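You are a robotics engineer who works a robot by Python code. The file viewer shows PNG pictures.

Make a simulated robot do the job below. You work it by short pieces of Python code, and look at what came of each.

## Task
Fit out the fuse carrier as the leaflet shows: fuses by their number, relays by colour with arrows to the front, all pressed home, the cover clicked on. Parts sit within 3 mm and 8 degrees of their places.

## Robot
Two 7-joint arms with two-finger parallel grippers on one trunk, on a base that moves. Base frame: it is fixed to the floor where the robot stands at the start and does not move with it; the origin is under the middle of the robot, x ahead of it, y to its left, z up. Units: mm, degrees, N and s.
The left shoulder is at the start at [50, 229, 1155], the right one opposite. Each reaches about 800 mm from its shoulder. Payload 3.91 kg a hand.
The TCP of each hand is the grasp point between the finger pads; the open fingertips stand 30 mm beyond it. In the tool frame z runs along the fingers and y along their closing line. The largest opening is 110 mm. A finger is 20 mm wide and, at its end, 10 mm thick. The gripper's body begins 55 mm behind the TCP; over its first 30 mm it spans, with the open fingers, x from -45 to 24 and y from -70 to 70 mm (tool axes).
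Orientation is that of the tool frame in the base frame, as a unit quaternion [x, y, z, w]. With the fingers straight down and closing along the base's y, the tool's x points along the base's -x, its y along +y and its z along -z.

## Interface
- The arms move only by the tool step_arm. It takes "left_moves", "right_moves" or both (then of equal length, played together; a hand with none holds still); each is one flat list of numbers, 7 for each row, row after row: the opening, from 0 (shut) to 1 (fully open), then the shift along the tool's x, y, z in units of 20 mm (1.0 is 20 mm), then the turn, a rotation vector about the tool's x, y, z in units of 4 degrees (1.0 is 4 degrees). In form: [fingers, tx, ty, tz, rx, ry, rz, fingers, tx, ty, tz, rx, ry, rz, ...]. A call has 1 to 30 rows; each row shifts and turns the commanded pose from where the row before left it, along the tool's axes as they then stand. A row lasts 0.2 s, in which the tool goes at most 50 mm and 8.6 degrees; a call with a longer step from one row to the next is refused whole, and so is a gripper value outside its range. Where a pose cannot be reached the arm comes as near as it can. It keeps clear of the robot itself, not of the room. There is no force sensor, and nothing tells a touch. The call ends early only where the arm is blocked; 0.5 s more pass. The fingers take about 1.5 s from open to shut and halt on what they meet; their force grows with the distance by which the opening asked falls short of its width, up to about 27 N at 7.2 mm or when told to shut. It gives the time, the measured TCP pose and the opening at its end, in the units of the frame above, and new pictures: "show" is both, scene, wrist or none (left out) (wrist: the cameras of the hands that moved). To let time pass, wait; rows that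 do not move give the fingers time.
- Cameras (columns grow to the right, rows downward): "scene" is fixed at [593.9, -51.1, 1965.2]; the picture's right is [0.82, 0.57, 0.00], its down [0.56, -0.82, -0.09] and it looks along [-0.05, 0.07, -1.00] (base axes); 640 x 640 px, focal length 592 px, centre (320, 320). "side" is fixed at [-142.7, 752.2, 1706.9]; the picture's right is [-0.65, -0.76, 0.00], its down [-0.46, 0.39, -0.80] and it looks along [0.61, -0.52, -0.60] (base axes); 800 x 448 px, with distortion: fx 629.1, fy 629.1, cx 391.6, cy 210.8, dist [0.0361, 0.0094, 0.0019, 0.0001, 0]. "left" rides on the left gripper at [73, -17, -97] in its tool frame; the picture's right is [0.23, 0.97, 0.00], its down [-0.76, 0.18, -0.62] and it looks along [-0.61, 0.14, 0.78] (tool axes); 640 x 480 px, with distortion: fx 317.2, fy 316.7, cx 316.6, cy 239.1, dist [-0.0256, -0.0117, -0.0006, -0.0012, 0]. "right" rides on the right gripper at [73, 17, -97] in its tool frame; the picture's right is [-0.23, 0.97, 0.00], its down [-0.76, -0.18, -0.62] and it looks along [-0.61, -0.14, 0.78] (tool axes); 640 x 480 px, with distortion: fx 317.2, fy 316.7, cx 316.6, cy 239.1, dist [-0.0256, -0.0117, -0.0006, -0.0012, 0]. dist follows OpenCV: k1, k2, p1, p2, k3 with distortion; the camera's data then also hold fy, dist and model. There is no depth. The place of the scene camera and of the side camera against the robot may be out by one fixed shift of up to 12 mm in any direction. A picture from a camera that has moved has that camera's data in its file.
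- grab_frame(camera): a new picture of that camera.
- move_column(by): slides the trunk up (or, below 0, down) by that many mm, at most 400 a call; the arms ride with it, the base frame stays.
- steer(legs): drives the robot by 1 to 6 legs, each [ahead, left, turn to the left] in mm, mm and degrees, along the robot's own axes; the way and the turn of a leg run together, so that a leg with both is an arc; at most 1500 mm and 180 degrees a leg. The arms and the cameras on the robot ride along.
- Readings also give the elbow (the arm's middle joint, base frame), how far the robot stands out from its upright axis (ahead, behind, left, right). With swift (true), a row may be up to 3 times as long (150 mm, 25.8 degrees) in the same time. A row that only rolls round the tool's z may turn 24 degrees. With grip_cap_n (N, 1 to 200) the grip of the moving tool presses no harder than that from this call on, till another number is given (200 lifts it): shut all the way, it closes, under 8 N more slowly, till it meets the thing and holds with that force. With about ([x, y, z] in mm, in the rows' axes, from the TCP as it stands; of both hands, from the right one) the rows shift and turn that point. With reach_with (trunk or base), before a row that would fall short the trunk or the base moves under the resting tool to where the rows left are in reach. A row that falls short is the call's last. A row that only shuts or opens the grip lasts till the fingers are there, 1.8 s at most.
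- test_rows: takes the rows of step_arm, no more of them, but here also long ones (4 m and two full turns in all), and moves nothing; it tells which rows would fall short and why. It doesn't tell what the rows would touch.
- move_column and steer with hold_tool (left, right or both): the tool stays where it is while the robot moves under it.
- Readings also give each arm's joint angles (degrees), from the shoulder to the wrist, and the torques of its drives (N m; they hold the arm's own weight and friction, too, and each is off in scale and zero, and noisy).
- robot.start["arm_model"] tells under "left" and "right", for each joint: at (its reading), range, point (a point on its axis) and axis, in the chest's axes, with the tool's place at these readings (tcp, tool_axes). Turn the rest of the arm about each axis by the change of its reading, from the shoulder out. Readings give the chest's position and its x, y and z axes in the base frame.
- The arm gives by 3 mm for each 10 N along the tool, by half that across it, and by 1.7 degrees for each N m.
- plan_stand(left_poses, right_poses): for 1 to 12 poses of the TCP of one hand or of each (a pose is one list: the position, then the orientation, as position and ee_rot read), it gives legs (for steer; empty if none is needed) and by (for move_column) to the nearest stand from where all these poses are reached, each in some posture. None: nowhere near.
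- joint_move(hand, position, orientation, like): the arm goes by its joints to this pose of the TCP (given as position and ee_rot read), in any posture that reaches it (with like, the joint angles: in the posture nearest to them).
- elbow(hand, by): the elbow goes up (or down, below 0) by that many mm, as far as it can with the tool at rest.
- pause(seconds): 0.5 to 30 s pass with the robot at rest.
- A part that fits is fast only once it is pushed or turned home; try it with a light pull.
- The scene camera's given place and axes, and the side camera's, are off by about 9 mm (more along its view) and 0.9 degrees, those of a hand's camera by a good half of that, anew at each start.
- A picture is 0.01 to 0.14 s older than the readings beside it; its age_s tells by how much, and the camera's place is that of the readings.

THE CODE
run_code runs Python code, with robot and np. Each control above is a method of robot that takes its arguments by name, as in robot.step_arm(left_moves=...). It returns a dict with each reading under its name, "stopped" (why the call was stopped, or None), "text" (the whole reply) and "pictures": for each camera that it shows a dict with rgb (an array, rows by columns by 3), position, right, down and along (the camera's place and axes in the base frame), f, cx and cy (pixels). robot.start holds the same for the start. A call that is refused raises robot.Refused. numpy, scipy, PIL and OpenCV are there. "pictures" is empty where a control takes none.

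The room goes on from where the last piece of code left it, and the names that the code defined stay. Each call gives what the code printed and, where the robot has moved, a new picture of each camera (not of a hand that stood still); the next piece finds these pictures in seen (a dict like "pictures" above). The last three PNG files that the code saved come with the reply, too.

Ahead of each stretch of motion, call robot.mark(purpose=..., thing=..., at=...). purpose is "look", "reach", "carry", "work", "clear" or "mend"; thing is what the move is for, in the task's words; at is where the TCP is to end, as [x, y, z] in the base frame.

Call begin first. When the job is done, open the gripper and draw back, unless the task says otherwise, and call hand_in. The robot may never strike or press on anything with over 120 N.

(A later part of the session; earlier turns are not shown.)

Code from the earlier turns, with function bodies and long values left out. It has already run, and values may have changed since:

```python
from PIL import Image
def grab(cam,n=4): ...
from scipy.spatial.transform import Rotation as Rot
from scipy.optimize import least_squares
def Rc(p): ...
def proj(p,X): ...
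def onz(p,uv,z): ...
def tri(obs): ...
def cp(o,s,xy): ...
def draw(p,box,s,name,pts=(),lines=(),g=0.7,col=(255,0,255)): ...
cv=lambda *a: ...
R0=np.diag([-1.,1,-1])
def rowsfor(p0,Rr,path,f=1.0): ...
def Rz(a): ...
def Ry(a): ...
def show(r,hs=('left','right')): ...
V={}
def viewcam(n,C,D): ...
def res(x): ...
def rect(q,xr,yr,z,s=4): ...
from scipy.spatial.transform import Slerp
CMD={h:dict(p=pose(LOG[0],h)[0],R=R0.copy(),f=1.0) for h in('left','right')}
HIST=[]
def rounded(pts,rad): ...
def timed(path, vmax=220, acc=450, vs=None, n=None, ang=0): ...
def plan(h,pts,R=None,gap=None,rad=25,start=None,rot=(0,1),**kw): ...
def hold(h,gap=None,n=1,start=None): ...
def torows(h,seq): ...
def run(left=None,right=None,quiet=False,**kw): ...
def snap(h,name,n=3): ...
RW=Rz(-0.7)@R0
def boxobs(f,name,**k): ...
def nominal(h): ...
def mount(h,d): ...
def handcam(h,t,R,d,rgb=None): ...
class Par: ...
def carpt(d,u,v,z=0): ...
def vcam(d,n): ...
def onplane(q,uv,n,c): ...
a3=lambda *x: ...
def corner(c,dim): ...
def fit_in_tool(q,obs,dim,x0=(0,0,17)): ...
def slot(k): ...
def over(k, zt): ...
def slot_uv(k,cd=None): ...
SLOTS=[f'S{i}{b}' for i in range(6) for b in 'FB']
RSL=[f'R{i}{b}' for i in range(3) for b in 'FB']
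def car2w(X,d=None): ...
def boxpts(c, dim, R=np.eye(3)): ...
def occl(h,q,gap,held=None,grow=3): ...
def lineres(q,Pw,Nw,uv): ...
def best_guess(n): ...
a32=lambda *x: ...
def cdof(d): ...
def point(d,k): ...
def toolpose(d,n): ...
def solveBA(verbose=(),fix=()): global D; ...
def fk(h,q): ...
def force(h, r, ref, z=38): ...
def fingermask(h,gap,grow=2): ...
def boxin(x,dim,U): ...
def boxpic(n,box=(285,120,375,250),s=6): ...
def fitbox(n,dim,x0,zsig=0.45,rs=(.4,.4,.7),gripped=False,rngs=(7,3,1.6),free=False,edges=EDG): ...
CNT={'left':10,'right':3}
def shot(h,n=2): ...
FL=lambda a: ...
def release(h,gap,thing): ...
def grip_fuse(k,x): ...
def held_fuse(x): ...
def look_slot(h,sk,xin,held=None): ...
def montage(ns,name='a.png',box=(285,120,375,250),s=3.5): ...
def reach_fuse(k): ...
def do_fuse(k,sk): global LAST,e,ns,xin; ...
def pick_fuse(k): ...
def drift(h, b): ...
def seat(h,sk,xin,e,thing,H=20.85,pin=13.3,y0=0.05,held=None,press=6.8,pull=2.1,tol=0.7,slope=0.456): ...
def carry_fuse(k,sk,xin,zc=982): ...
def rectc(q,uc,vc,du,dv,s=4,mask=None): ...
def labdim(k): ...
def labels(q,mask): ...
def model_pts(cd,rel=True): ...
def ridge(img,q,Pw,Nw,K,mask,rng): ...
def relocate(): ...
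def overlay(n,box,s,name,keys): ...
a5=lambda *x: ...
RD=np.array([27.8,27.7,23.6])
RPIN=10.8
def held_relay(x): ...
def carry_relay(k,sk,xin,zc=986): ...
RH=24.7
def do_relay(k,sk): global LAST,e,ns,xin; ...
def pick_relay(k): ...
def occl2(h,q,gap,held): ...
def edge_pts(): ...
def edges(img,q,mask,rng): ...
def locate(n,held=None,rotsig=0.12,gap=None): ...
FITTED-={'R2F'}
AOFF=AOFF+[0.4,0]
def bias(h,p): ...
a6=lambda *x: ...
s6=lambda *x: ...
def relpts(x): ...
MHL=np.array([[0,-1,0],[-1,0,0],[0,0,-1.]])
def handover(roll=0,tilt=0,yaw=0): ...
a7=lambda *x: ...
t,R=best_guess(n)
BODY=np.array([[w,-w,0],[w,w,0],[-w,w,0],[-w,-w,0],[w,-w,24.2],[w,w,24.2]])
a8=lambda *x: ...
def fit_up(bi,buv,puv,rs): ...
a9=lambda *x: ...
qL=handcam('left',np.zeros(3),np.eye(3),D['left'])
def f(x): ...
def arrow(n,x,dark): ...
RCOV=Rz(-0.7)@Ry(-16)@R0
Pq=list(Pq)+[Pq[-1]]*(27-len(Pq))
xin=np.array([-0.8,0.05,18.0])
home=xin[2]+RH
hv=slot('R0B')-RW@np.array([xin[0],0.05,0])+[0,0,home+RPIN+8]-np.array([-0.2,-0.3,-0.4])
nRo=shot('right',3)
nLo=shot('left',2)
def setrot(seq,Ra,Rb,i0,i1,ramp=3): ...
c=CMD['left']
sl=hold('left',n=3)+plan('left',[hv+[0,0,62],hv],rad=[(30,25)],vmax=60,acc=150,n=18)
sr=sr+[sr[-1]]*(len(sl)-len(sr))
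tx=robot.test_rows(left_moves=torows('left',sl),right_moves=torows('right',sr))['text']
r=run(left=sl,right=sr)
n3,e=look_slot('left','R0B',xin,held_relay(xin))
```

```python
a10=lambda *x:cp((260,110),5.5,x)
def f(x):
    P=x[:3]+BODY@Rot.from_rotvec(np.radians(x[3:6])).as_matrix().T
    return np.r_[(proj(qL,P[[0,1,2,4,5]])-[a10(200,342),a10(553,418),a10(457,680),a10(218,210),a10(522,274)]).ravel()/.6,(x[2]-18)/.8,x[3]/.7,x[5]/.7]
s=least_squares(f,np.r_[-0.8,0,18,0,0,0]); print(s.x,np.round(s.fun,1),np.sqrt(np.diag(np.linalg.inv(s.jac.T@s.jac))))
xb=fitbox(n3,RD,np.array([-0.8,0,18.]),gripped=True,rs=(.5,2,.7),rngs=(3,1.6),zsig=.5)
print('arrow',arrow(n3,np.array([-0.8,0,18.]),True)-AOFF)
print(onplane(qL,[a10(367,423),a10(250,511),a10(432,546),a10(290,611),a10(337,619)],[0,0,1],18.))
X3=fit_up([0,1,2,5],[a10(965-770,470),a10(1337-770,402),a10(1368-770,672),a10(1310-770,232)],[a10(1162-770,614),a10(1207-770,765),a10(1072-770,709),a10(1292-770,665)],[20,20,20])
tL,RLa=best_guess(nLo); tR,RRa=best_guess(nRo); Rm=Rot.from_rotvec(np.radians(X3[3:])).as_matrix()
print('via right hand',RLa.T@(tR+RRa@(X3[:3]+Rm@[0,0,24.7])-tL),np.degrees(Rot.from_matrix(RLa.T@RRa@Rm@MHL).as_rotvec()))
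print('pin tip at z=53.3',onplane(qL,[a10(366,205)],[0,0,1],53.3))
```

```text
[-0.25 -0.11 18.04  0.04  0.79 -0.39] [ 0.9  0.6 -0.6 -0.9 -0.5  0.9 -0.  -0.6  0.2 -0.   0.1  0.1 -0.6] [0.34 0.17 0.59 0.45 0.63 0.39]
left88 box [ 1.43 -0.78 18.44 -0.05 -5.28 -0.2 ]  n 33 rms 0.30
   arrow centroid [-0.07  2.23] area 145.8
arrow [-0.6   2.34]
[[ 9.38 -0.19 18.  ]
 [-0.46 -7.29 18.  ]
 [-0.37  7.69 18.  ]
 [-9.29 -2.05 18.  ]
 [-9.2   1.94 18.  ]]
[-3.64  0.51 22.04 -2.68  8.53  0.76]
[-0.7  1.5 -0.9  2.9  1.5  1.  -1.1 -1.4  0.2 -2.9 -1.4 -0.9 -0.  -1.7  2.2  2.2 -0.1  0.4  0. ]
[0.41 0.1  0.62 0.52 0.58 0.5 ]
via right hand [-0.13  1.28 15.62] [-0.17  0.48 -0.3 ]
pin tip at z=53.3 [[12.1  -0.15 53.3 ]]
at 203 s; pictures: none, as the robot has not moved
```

```python
xin=np.array([0.2,-0.05,17.8]); CNT['left']=int(n3[4:])+1
ns,ok=seat('left','R0B',xin,e,'grey relay',H=RH,pin=RPIN,y0=-0.05,held=held_relay(xin),slope=0.44,press=7.3,tol=0.4); print(ok)
montage(ns,box=(275,120,385,250),s=3.4)
```

```text
t=204.1 n=2 left cmd [572.82 -47.98 948.74] err [-1.92  0.38  0.86] rot [-0.34  0.12  0.24] gap 26.8 T [14.03, -0.26, 5.8, -0.83, -0.04, -0.04, -0.16] 
left89 pts 34 edges 82 labels 14 rms 0.76 vs readings [ 0.38  0.13 -0.67] | vs cmd [-1.2   0.13 -0.08] edge off -0.16
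   slot in tool [-1.07  0.27 55.44] yaw [-0.33  0.03  0.2 ]
t=205.0 n=3 left cmd [574.1  -47.68 941.6 ] err [-2.4  -1.02  3.2 ] rot [-0.   -0.11  0.13] gap 26.8 T [12.41, -0.77, 4.32, -1.27, -0.44, -0.46, -0.08] 
left90 pts 29 edges 80 labels 13 rms 0.77 vs readings [-0.26  0.65 -0.26] | vs cmd [-2.2  -0.08  3.09] edge off -0.13
   slot in tool [-0.64 -0.15 51.47] yaw [-0.01 -0.15  0.13]
   F [ 1.72 -1.93 -6.41]
t=205.9 n=3 left cmd [574.1  -47.68 928.5 ] err [-2.2  -1.12  8.2 ] rot [-0.12 -0.23  0.13] gap 26.8 T [8.64, -0.76, 1.39, -1.35, -0.62, -0.51, -0.17] 
left91 pts 32 edges 81 labels 13 rms 0.90 vs readings [ 0.01  0.23 -0.55] | vs cmd [-2.34 -0.02  8.07] edge off -0.17
   slot in tool [-0.69 -0.15 43.36] yaw [-0.08 -0.31  0.09]
   pressed F [  2.47  -2.3  -17.07] depth left 0.86, along the sight line -1.16
t=206.6 n=2 left cmd [574.1  -47.68 938.76] err [-1.9  -1.22 -1.96] rot [-0.11  0.12  0.13] gap 26.8 T [15.6, 0.53, 7.15, -2.62, -0.94, -0.25, -0.2] 
left92 pts 30 edges 82 labels 13 rms 0.95 vs readings [-0.65  0.39 -0.09] | vs cmd [-1.99 -0.12 -2.11] edge off -0.19
   slot in tool [-0.65 -0.14 43.43] yaw [0.05 0.1  0.04]
   pulled F [ 4.11 -1.11  2.67] rise 0.07
True
at 207 s; pictures: scene, left, side, a.png
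```

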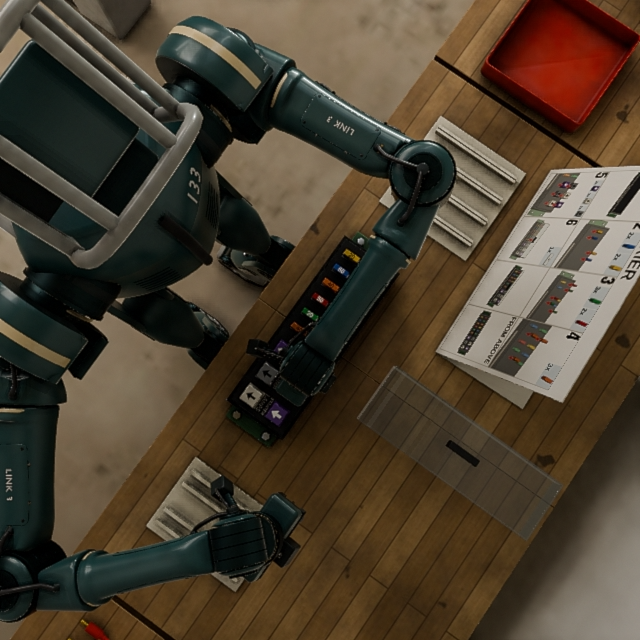

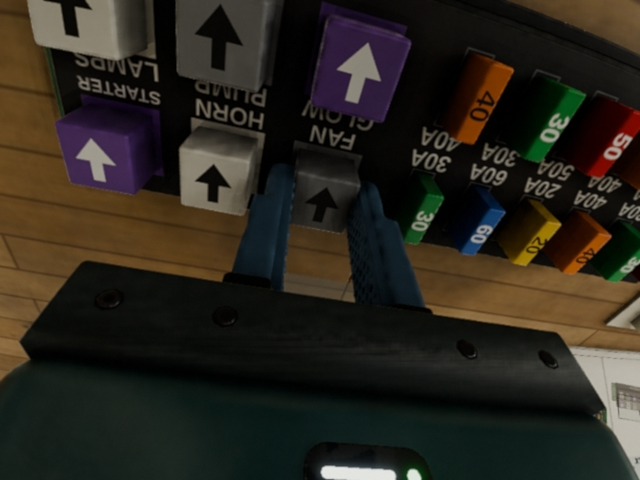

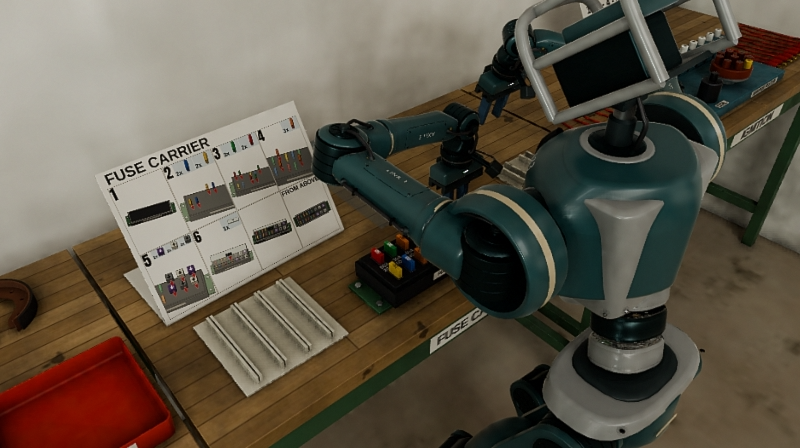

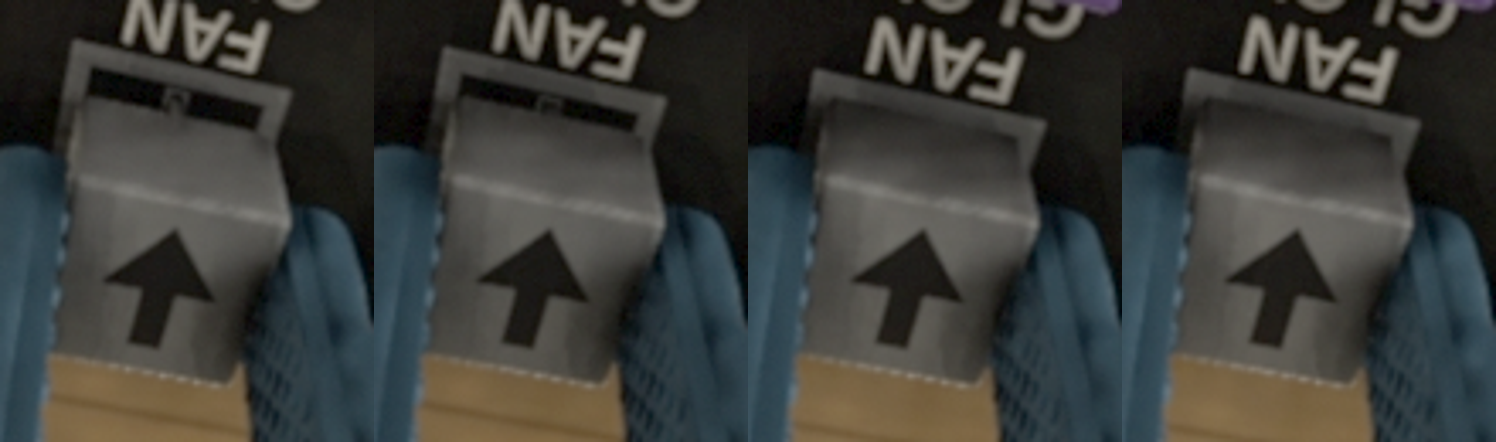

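```python
RH=24.7; overlay(ns[-1],(20,0,460,250),3.5,'a.png',RSL+SLOTS); 
nC=shot('right',5); Ps=grab('scene',5); Pd=grab('side',5)
draw(V[nC]['p'],(470,0,640,290),4.5,'b.png',g=.7)
draw(Pd,(290,120,440,240),9,'c.png',g=.7)
```

```text
at 207 s; pictures: a.png, b.png, c.png
```

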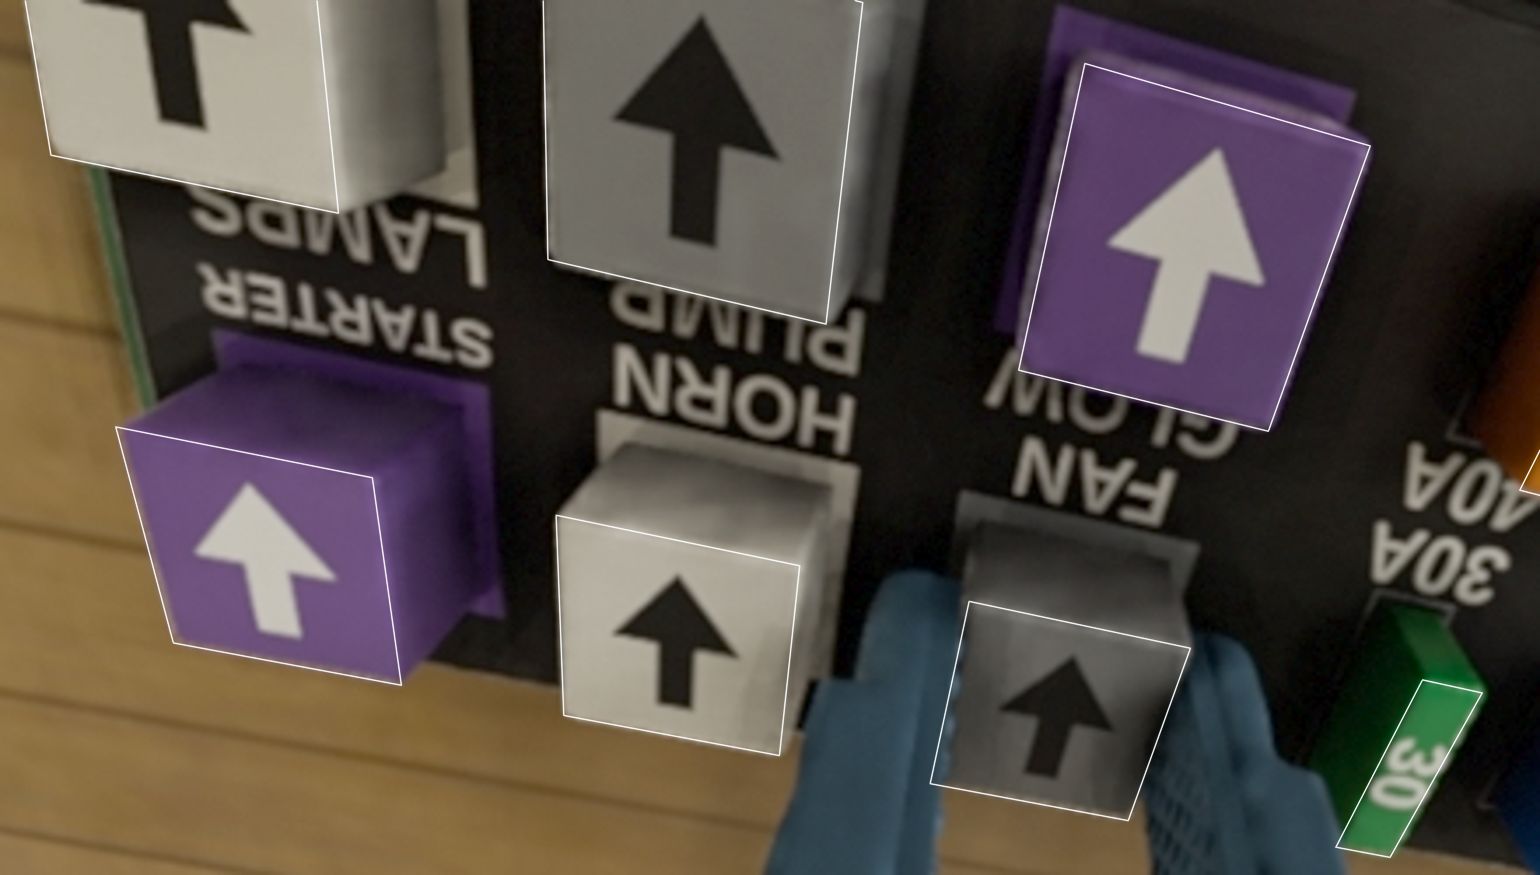

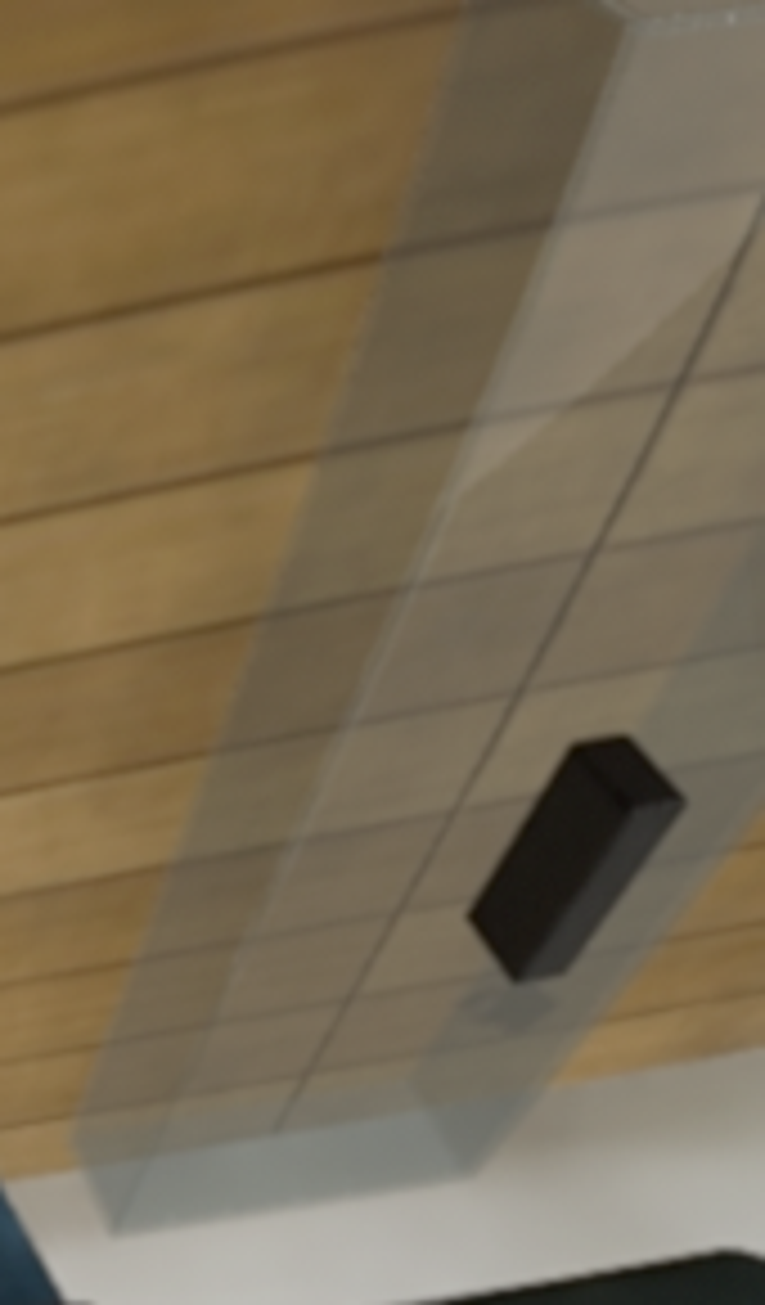

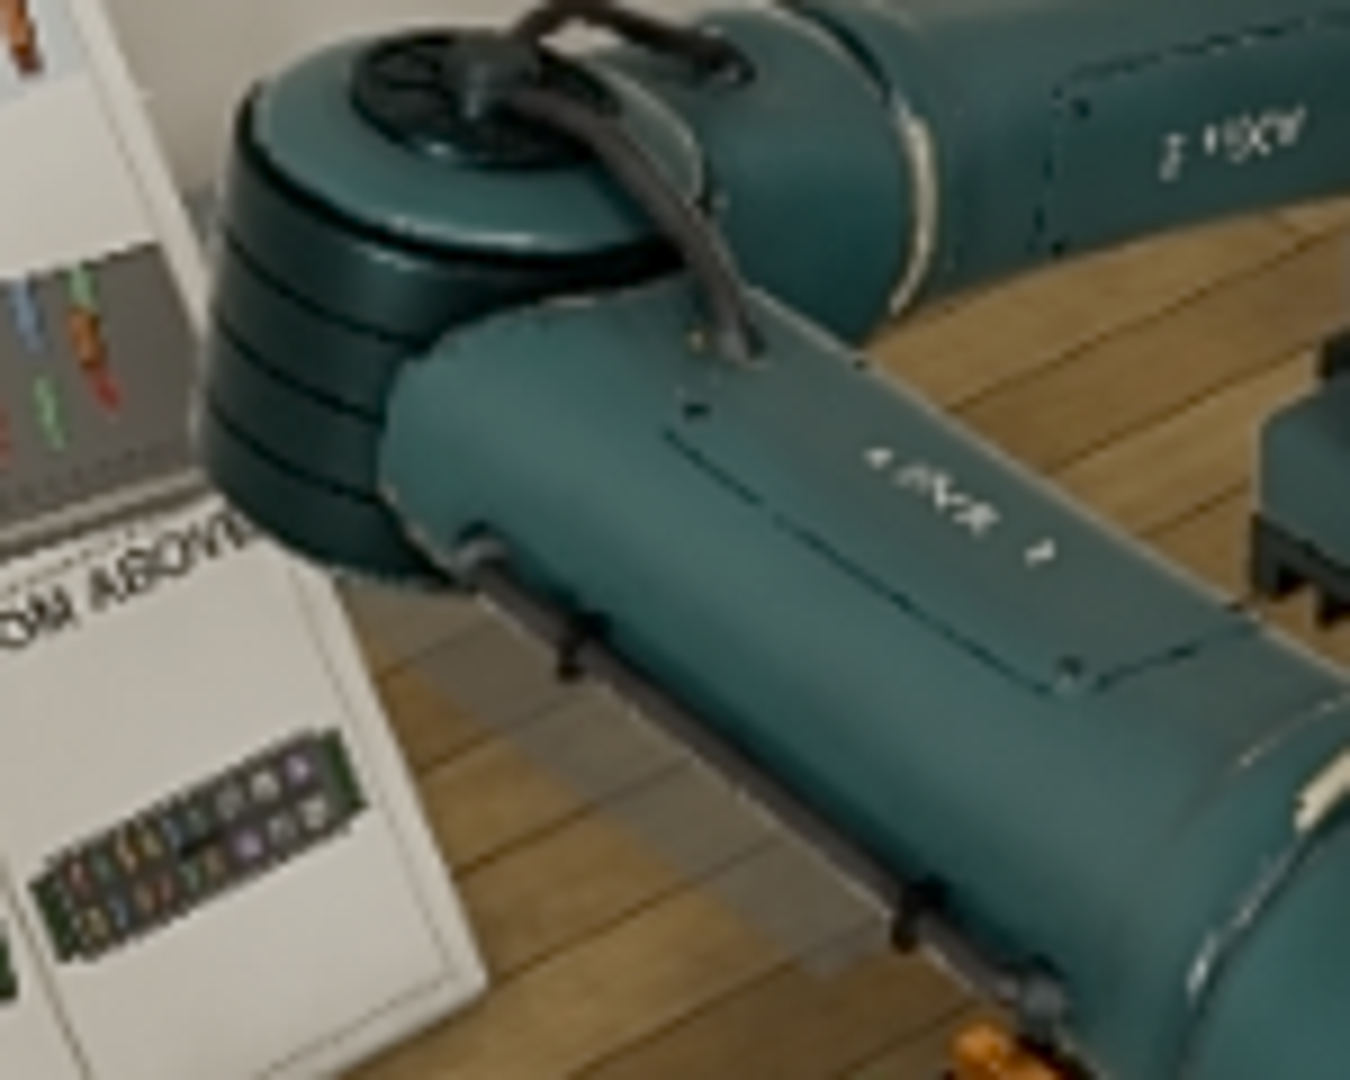

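```python
tC,RC_=best_guess(nC); qC=handcam('right',tC+[0,0.7,0.3],RC_,D['right'])
c1=lambda *x:cp((470,0),4.5,x); c2=lambda *x:cp((370,170),7,x); c3=lambda *x:cp((0,0),4.4,x)
COBS=[(qC,{'c.tNR':c1(630,22),'c.tFR':c1(115,1236),'c.tFL':c1(478,1172),'c.bFR':c1(70,1138),'h.bNR':c1(573,745),'h.bNL':c1(627,735),'h.tNL':c1(686,800),'h.tNR':c1(628,808),'h.bFR':c1(467,916),'h.tFR':c1(517,984),'h.tFL':c1(563,974)}),
(vcam(D,'right1'),{'c.bNR':c2(140,213),'c.tNR':c2(188,320),'h.bNR':c2(473,850),'h.bNL':c2(524,841),'h.tNR':c2(505,918),'h.tNL':c2(559,908)}),
(vcam(D,'left1'),{'c.bNR':c3(182,393),'c.bNL':c3(612,490),'c.tNR':c3(80,438),'c.tNL':c3(545,535)}),
(vcam(D,'scene0'),{'c.bNL':cv(274,56),'c.tFL':cv(1200,715),'c.tFR':cv(998,1020),'c.bNR':cv(65,350),'h.tFL':cv(742,583),'h.tFR':cv(722,616),'h.bNL':cv(578,467),'h.bNR':cv(553,497)})]
def covpt(y,k):   # y: cx,cy,z0,yaw,L,W,H,l,w,h,handle offset
    sx=1 if k[3]=='F' else -1; sy=1 if k[4]=='L' else -1
    p=[sx*y[4]/2,sy*y[5]/2,y[6] if k[2]=='t' else 0] if k[0]=='c' else [sx*y[7]/2+y[10],sy*y[8]/2+y[11],y[6]+(y[9] if k[2]=='t' else 0)]
    return y[:3]+Rz(y[3])@np.array(p)
def f(y):
    r=[]
    for i,(q_,o) in enumerate(COBS): r+=list(((proj(q_,[covpt(y,k)+y[12+3*i:15+3*i] for k in o])-np.array(list(o.values())))/0.5).ravel())
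    return np.r_[r,y[12:]/np.repeat([.7,.5,.5,1.5],3),y[10:12]/1.5]
s=least_squares(f,np.r_[877,-14,838,-.8,365,116,45,60,12,25,0,0,np.zeros(12)],loss='soft_l1'); COV=s.x[:12]; print(s.x,np.sqrt(np.diag(np.linalg.inv(s.jac.T@s.jac)))[:12],np.round(s.fun,1),sep='\n')
draw(V['left21']['p'],(300,60,460,300),5,'a.png',g=.45)
draw(V['right18']['p'],(190,60,400,320),4.5,'b.png',g=.45)
```

```text
[878.66 -13.38 838.42  -0.91 361.77 118.34  40.28  58.33  11.86  21.86   2.28   0.81  -0.47  -0.08   0.68   0.17  -0.27   0.08   0.13   0.32  -0.34  -0.94
   0.08  -0.49]
[0.84 0.5  1.11 0.12 1.08 0.55 0.76 0.6  0.4  0.53 0.57 0.48]
[ 7.   2.2  0.2  0.1 -0.1  1.1  0.5  0.1 -0.5 -1.2 -0.7 -1.2 -0.3  0.2  1.   1.2 -0.3 -0.4 -1.6 -1.4 -0.2 -1.   0.9 -0.7 -1.2  0.8  0.1 -1.7  1.1 -1.5 -0.4
  0.3  0.3  0.7 -0.9  0.4  0.6 -1.  -1.3 -0.2  0.4  0.6 -3.4  1.7  0.  -0.5 -0.4  0.6 -0.4 -1.2  1.   0.1  0.6 -0.6 -0.2  0.2  1.4  0.2 -0.7 -0.1  1.   0.3
 -0.5  0.2  0.3  0.6 -0.7 -0.6  0.1 -0.3  1.5  0.5]
at 207 s; pictures: a.png, b.png
```

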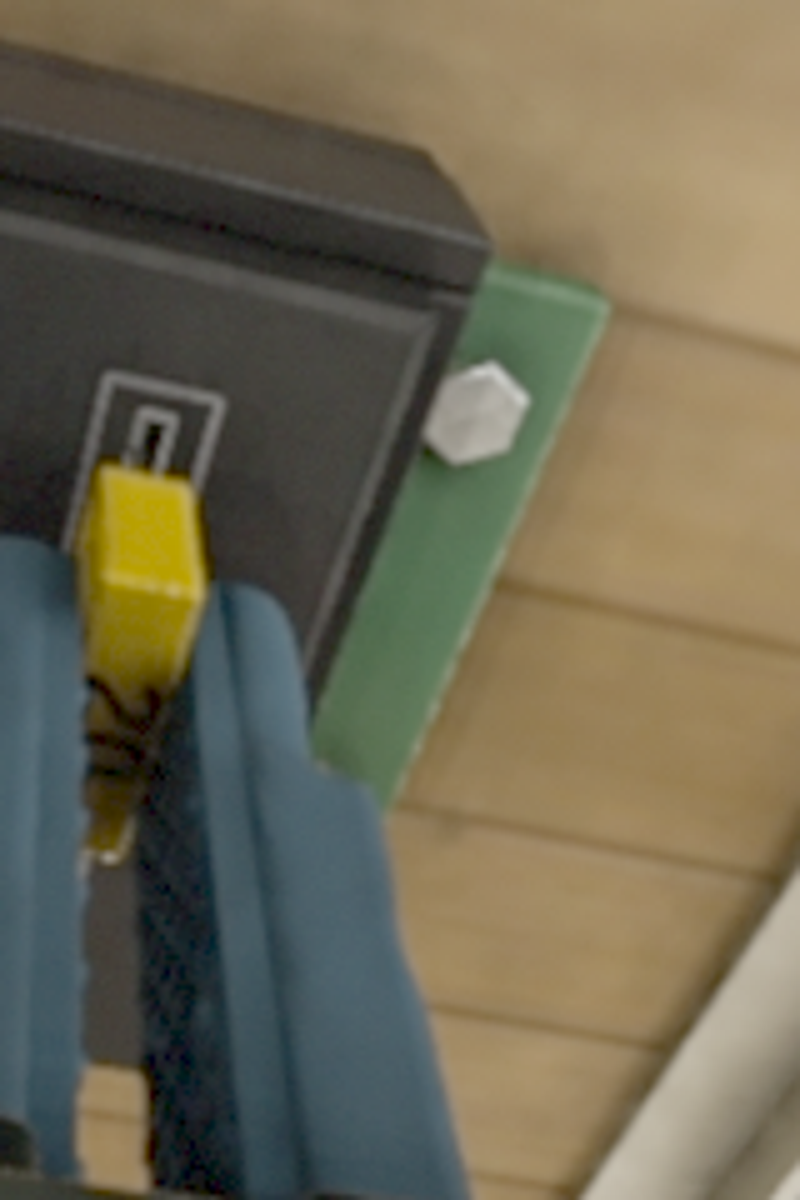

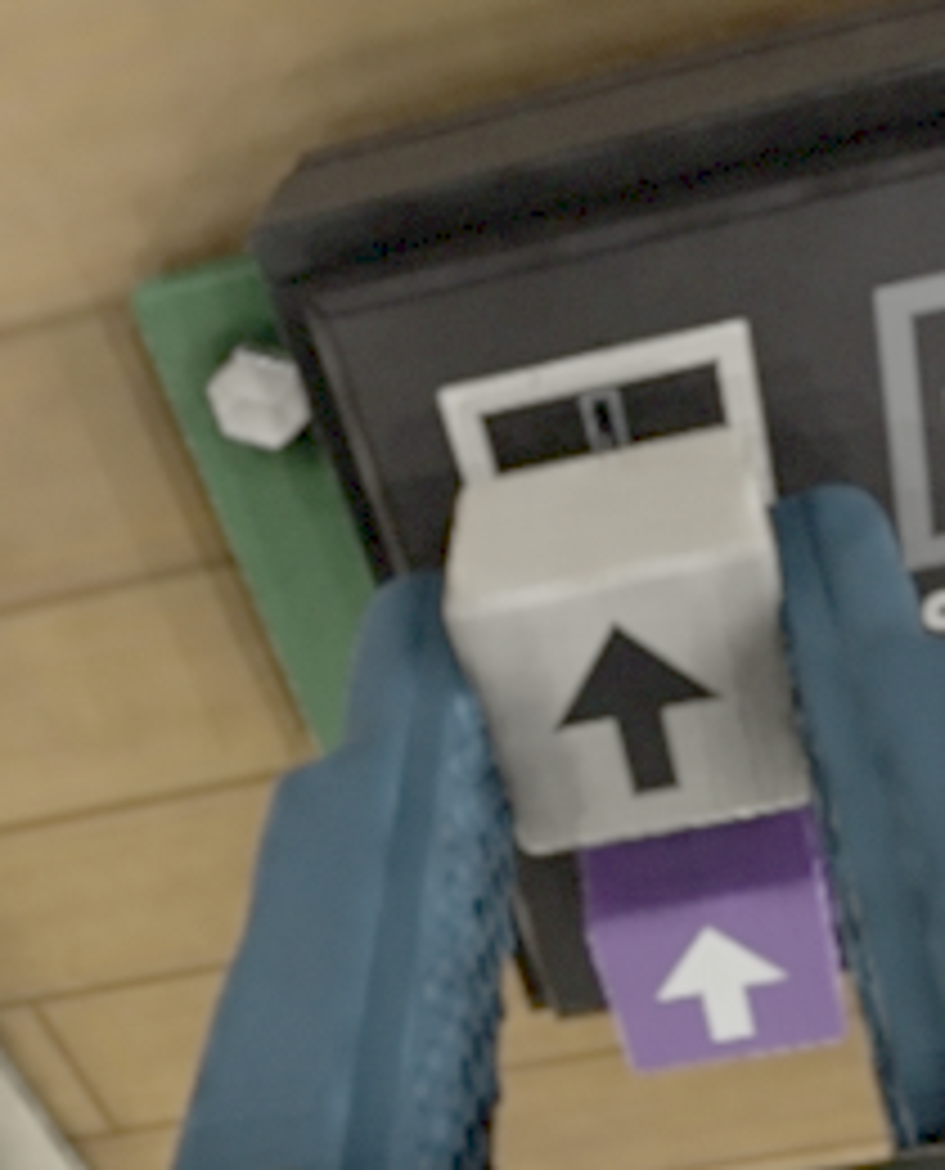

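```python
draw(V['left40']['p'],(530,125,640,235),8,'a.png',g=.45)
Image.fromarray(np.hstack([draw(V['right6']['p'],(60,110,160,210),8,None,g=.45),draw(V['right30']['p'],(140,95,240,195),8,None,g=.45)])).save('b.png')
draw(V['left13']['p'],(0,60,640,280),2.5,'c.png',g=.45)
```

```text
at 207 s; pictures: a.png, b.png, c.png
```

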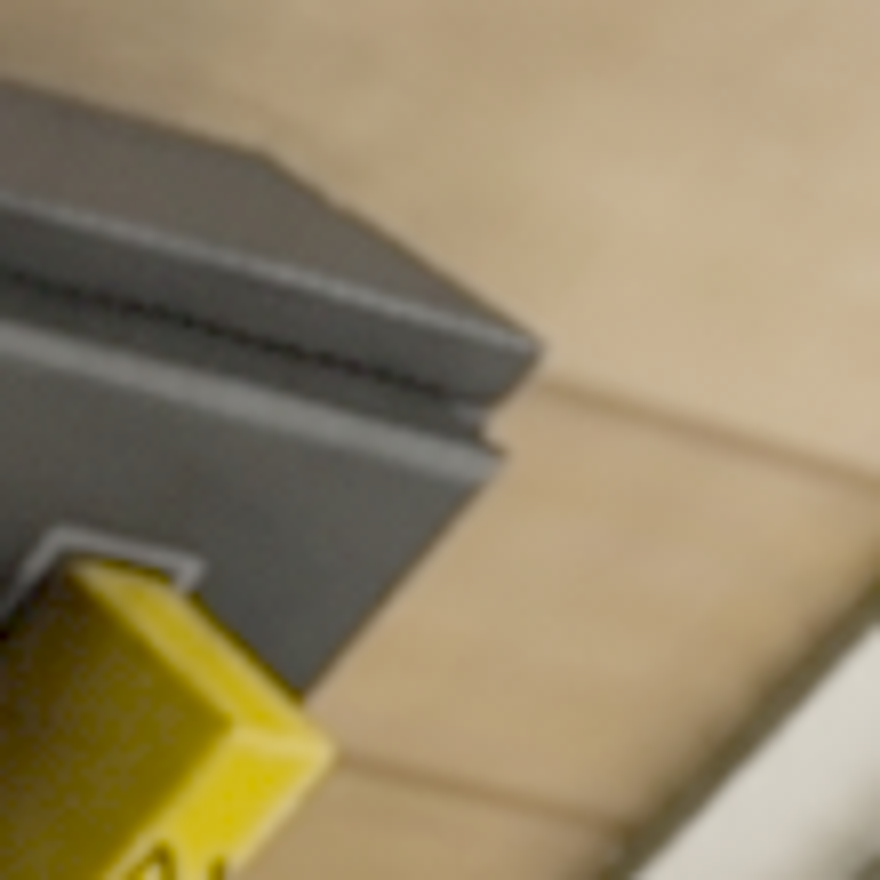

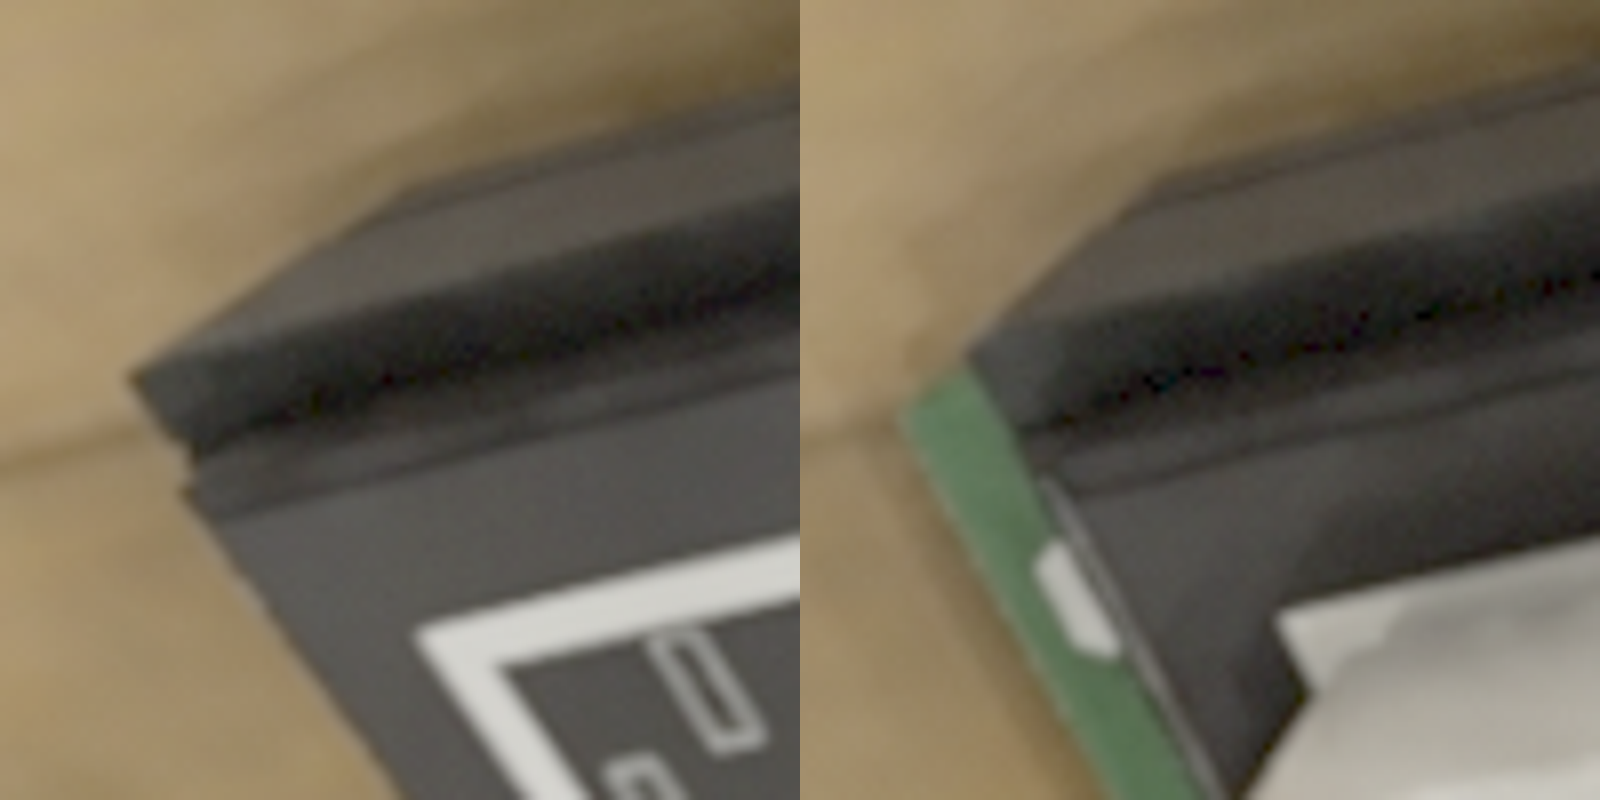

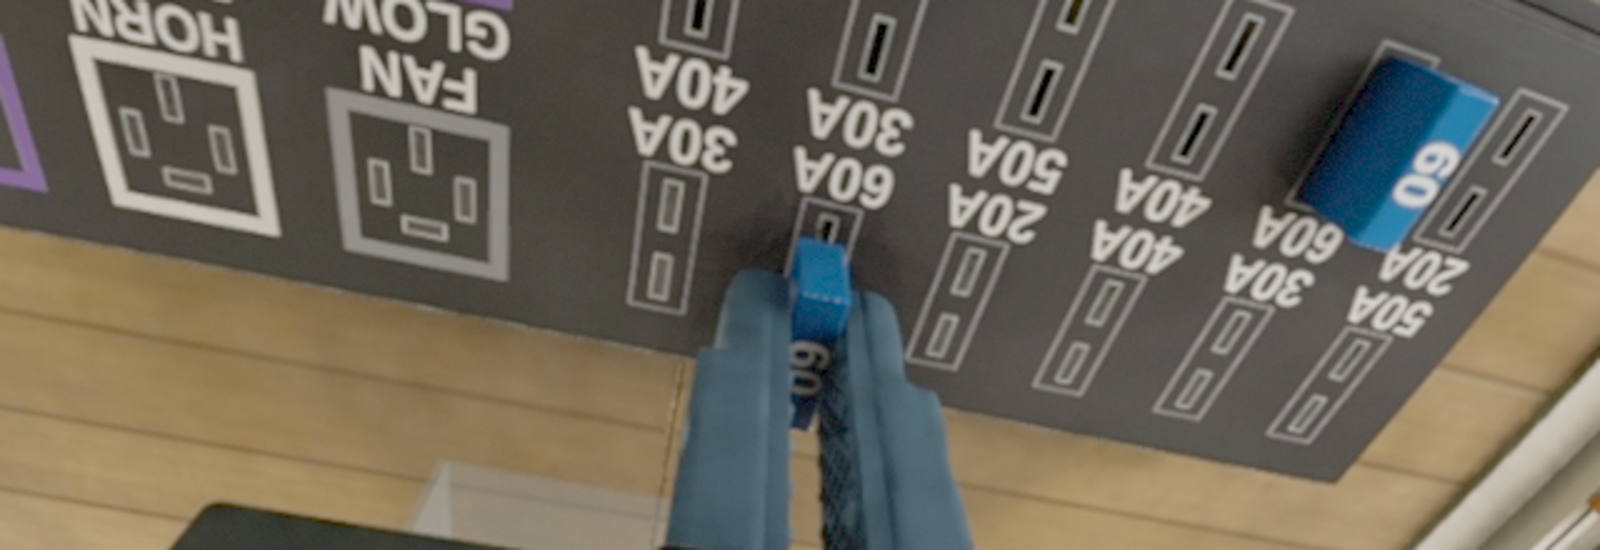

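```python
def w2car(X): return (np.atleast_2d(X)-np.r_[D['car'][:2],D['zc'][0]])@Rz(D['car'][2])
_F=set(FITTED)
for n_,fit in(('right6',set(SLOTS)),('right18',set(SLOTS)|{'R0F','R2B'}),('right30',set(SLOTS)|{'R0F','R2B','R2F','R1B'})):
    FITTED.clear(); FITTED.update(fit); locate(n_,held_relay(np.array([0,0,16.])))
FITTED.update(_F)
k21=lambda *x:cp((300,60),5,x); k5=lambda *x:cp((200,40),5.5,x); k40=lambda *x:cp((530,125),8,x)
k18=lambda *x:cp((190,60),4.5,x); k6=lambda *x:cp((60,110),8,x); k30=lambda *x:cp((140,95),8,x)
q21,q5,q40,q13=[vcam(D,k) for k in('left21','left5','left40','left13')]; q18,q6,q30=[V[k]['q'] for k in('right18','right6','right30')]
for nm,o in dict(L_in=[(q21,k21(414,335)),(q5,k5(1290,562)),(q40,k40(483,482))],L_out=[(q21,k21(437,317)),(q5,k5(1308,545)),(q40,k40(510,457))],L_ledge=[(q21,k21(492,245)),(q5,k5(1362,472)),(q40,k40(548,348))],L_bot=[(q21,k21(424,150)),(q5,k5(1252,352)),(q40,k40(262,152))],
  R_in=[(q18,k18(322,320)),(q6,k6(218,522)),(q30,k30(272,500))],R_out=[(q18,k18(308,298)),(q6,k6(180,490)),(q30,k30(240,478))],R_ledge=[(q18,k18(247,243)),(q6,k6(126,374)),(q30,k30(163,354))],R_bot=[(q18,k18(305,158)),(q6,k6(408,188)),(q30,k30(360,175))]).items():
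    X,res_=tri(o); print(nm,w2car(X),np.array(res_).ravel())
k13=lambda *x:cp((0,60),2.5,x)
print('back edge',w2car(onz(q13,[k13(1335,483),k13(600,340),k13(100,243)],D['zc'][0])))
print('screws',w2car([point(D,k) for k in('sLF','sLB','sRF','sRB')]))
```

```text
right6 pts 260 edges 194 labels 8 rms 0.35 vs readings [ 0.62 -0.13  0.13] | vs cmd [ 1.39  2.11 -0.79] edge off -0.03
right18 pts 156 edges 162 labels 1 rms 0.45 vs readings [-0.25  0.73  0.6 ] | vs cmd [0.55 1.28 0.89] edge off -0.01
right30 pts 65 edges 95 labels 2 rms 0.48 vs readings [0.07 1.48 0.01] | vs cmd [-1.55  0.82 -0.04] edge off -0.05
L_in [[-54.04 175.31  -0.92]] [ 0.4 -0.4 -0.6  0.4  0.1  0. ]
L_out [[-55.79 177.07  -2.17]] [-0.  -0.3  0.1  0.1 -0.1  0.1]
L_ledge [[-61.51 182.57 -10.65]] [ 0.1  0.2 -0.  -0.7 -0.1  0.4]
L_bot [[-62.03 181.01 -45.12]] [ 0.1 -0.1 -0.1  0.   0.   0. ]
R_in [[ -53.19 -178.1    -2.8 ]] [ 0.   0.1 -0.1 -0.2  0.1  0.1]
R_out [[ -55.71 -178.66   -2.08]] [ 0.   0.7 -0.1  0.4  0.1 -1. ]
R_ledge [[ -61.03 -185.37  -11.98]] [-0.2 -1.   0.5  0.7 -0.2  0.2]
R_bot [[ -61.31 -183.87  -46.89]] [-0.1 -0.9  0.2  0.2 -0.   0.6]
back edge [[  53.4   174.15    0.  ]
 [  54.07  -19.42    0.  ]
 [  53.9  -126.41    0.  ]]
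screws [[ -34.11  197.8   -42.38]
 [  32.38  198.37  -42.38]
 [ -33.47 -199.94  -42.38]
 [  33.13 -200.13  -42.38]]
at 207 s; pictures: none, as the robot has not moved
```

```python
SEATC=car2w([0,-1.0,-11.0])[0]; print(SEATC)
HB=covpt(COV,'h.bNR')*0+np.r_[COV[:2],COV[2]+COV[6]]+Rz(COV[3])@[COV[10]*0.7,COV[11]*0.6,0]; print('handle foot',HB)
def covgrip(tilt,low=2.5):
    Rt=Rz(COV[3]+0.1)@Ry(-tilt)@R0; s_,c_=np.sin(np.radians(tilt)),np.cos(np.radians(tilt))
    tip=HB+[0,0,low+10*s_]+Rz(COV[3])@[7*s_/c_,0,0]
    return tip-Rt[:,2]*30,Rt
for tilt in(20,22,24,27):
    g,Rt=covgrip(tilt); c=CMD['right']
    Rf=Rz(-90+D['car'][2]-COV[3])@Rt; gf=SEATC+[0,0,COV[6]]+Rz(-90)@(g-HB)
    path=[(g+[-10,0,50],Rt),g,g+[0,0,45],g+[-30,0,95],((g+gf)/2+[0,0,75],Rz(-45)@Rt),(gf+[0,0,55],Rf),gf-[0,0,12]]
    print(tilt,g,gf,robot.test_rows(right_moves=rowsfor(c['p'],c['R'],path[:4]))['text'][:250])
```

```text
[546.34   8.52 882.22]
handle foot [880.26 -12.92 878.7 ]
20 [872.55 -12.82 912.81] [546.44  16.23 956.61] every row is in reach
22 [871.85 -12.81 912.76] [546.45  16.93 956.56] every row is in reach
24 [871.18 -12.8  912.67] [546.46  17.61 956.48] every row is in reach
27 [870.21 -12.79 912.47] [546.47  18.57 956.27] every row is in reach
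at 207 s; pictures: scene, side
```

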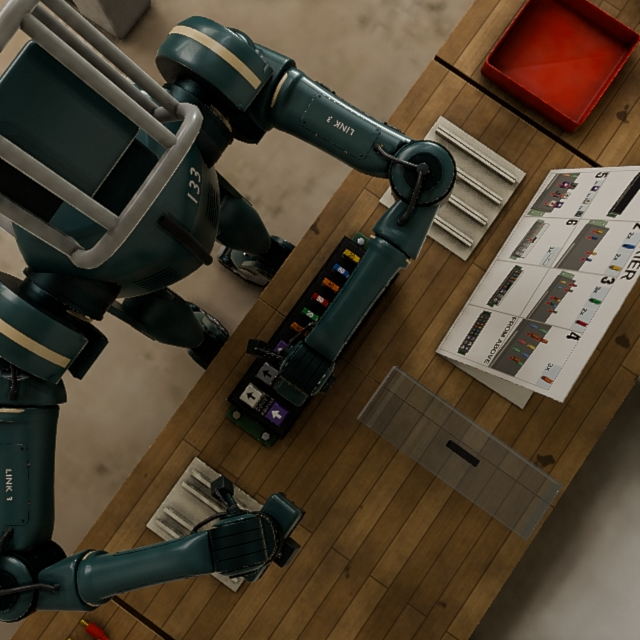

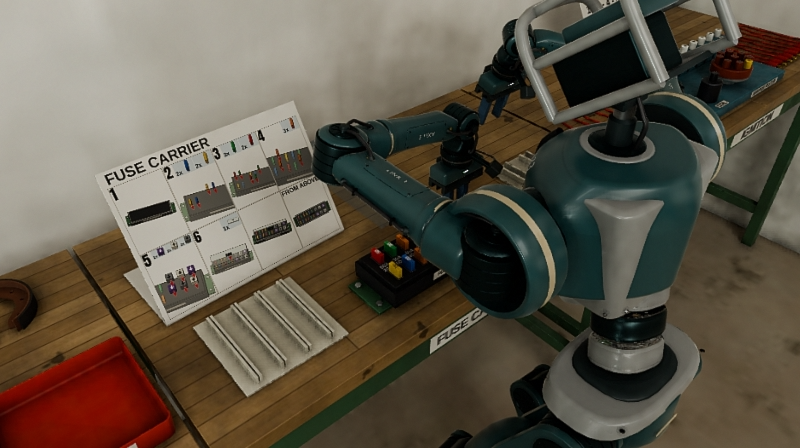

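```python
release('left',35,'grey relay')
TILT=23; g,Rt=covgrip(TILT); hv=g+[-4,0,24]-np.array([0,0.8,-0.5])
c=CMD['left']['p']; park=np.array([508,288,990.])
sl=plan('left',[[c[0],c[1],990],park],rad=[(26,50)],vs=((16,90),(0,100)))
sr=plan('right',[hv+[-15,0,55],hv],R=Rt,gap=30,rad=[(90,45)],vmax=190,vs=((0,100),(10,60)))
sr=hold('right',n=2)+sr; nn=max(len(sl),len(sr)); sl+= [sl[-1]]*(nn-len(sl)); sr+=[sr[-1]]*(nn-len(sr))
tx=robot.test_rows(left_moves=torows('left',sl),right_moves=torows('right',sr))['text']; print(nn,tx); assert tx.startswith('every')
robot.mark(purpose='reach',thing='cover',at=FL(g))
r=run(left=sl,right=sr); show(r)
nH=shot('right',4); nP=shot('left',4); locate(nP)
t,R=best_guess(nH); qH=handcam('right',t,R,D['right'])
ks_=[a+'.'+b+c_+d for a in'ch' for b in'tb' for c_ in'NF' for d in'RL']
draw(V[nH]['p'],(180,0,480,320),4,'a.png',pts=proj(qH,[covpt(COV,k) for k in ks_ if k[0]=='h' or k[3]=='F']),g=.75)
Rf=Rz(-90+D['car'][2]-COV[3])@Rt; gf=SEATC+[0,0,COV[6]]+Rz(-90)@(g-HB); c=CMD['right']
print(robot.test_rows(right_moves=rowsfor(c['p'],c['R'],[g,g+[0,0,45],g+[-30,0,95],((g+gf)/2+[0,0,75],Rz(-45)@Rt),(gf+[0,0,55],Rf),gf-[0,0,14]]))['text'])
```

```text
14 every row is in reach
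t=210.6 n=14 left cmd [508. 288. 990.] err [-1.7  0.8 -2. ] rot [-0.23  0.12  0.13] gap 34.7 T [7.3, -2.95, 4.42, -0.58, -0.01, -0.03, -0.1] 
t=210.6 n=14 right cmd [867.51 -13.61 937.22] err [ 0.49 -2.29  0.18] rot [ 0.23 -0.07  0.27] gap 30.0 T [16.99, 1.3, 4.94, 1.46, -0.42, -0.62, 0.06] 
t 210.6 stopped None
left [506.3 288.8 988. ] rot [-0.23  0.11 -0.57] gap 34.7 J [104.7, 79.0, -99.9, 135.8, -84.6, 91.2, -124.1] T [7.3, -2.95, 4.42, -0.58, -0.01, -0.03, -0.1]
right [868.  -15.9 937.4] rot [  0.12 -23.07  -0.58] gap 30.0 J [83.0, -2.2, -82.3, 39.5, -116.4, 72.6, -135.7] T [16.99, 1.3, 4.94, 1.46, -0.42, -0.62, 0.06]
base [195.0, 0.1, -0.2] chest [197.8, -0.3, 1153.1]
left93 pts 8 edges 0 labels 0 rms 0.14 vs readings [ 0.37 -0.    0.14] | vs cmd [-2.28  1.59 -2.01] edge off 0.00
Traceback (most recent call last):
  File "code77", line 11, in <module>
    nH=shot('right',4); nP=shot('left',4); locate(nP)
                                           ~~~~~~^^^^
  File "code54", line 44, in locate
    assert len(idx)+len(EP)+10*len(LX)>40
           ^^^^^^^^^^^^^^^^^^^^^^^^^^^^^^
AssertionError
at 211 s; pictures: scene, right, left, side
```

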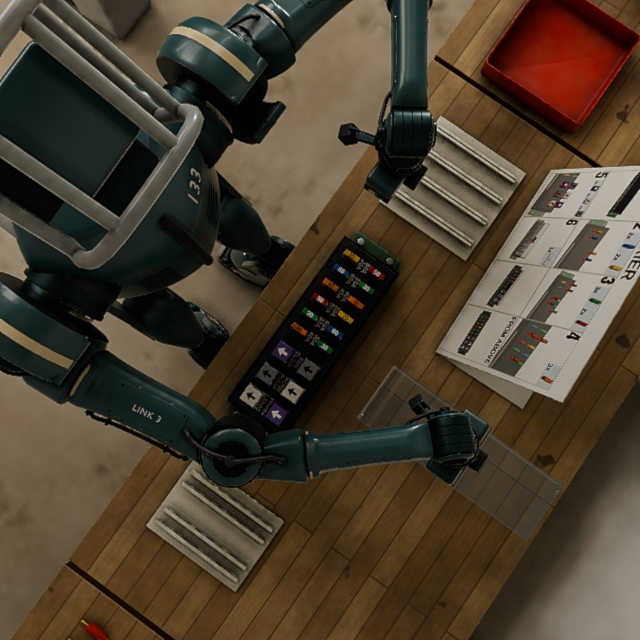

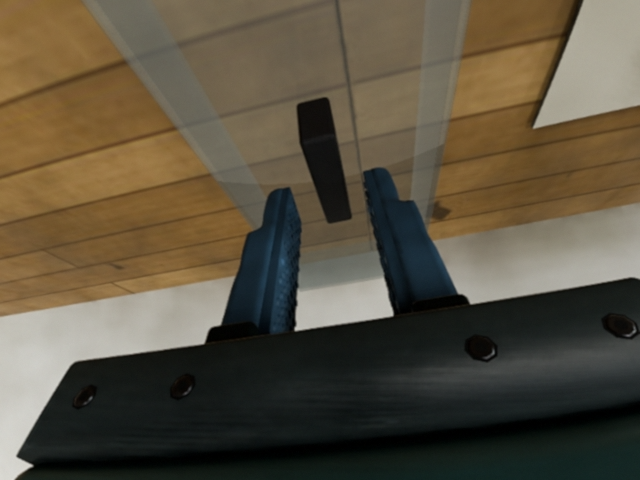

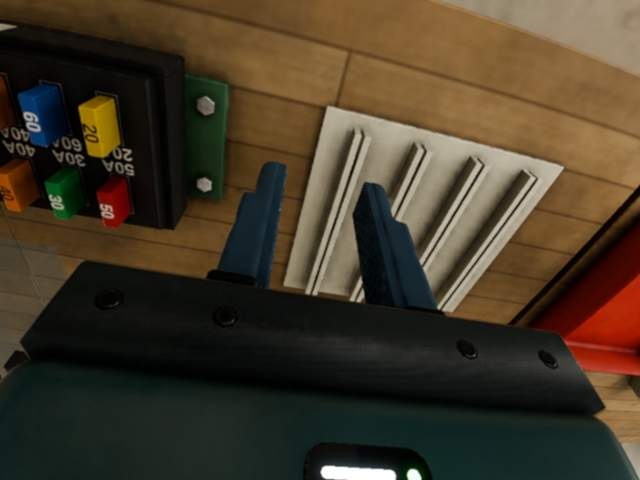

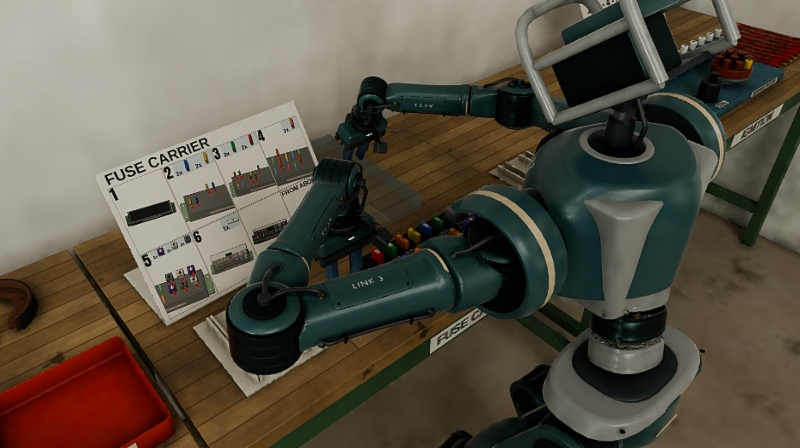

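```python
t,R=best_guess(nH); qH=handcam('right',t,R,D['right'])
ks_=[a+'.'+b+c_+d for a in'ch' for b in'tb' for c_ in'NF' for d in'RL']
def covlines(y,q_):
    L=[]
    for b in'tb':
        for d in'RL':
            A,B=covpt(y,'c.'+b+'N'+d),covpt(y,'c.'+b+'F'+d); X=np.array([A+(B-A)*w for w in np.linspace(0,1,60)]); c_=(X-q_['position'])@Rc(q_); X=X[(c_[:,2]>30)&(np.hypot(c_[:,0],c_[:,1])<1.2*c_[:,2])]
            if len(X)>1: L.append(proj(q_,X))
    return L
draw(V[nH]['p'],(60,0,500,320),3.5,'a.png',pts=proj(qH,[covpt(COV,k) for k in ks_ if k[0]=='h' or k[3]=='F']),g=.75)
draw(V[nH]['p'],(280,85,380,235),8,'b.png',g=.5)
Rf=Rz(-90+D['car'][2]-COV[3])@Rt; gf=SEATC+[0,0,COV[6]]+Rz(-90)@(g-HB); c=CMD['right']
print(robot.test_rows(right_moves=rowsfor(c['p'],c['R'],[g,g+[0,0,45],g+[-30,0,95],((g+gf)/2+[0,0,75],Rz(-45)@Rt),(gf+[0,0,55],Rf),gf-[0,0,14]]))['text'])
```

```text
every row is in reach
at 211 s; pictures: scene, side, a.png, b.png
```

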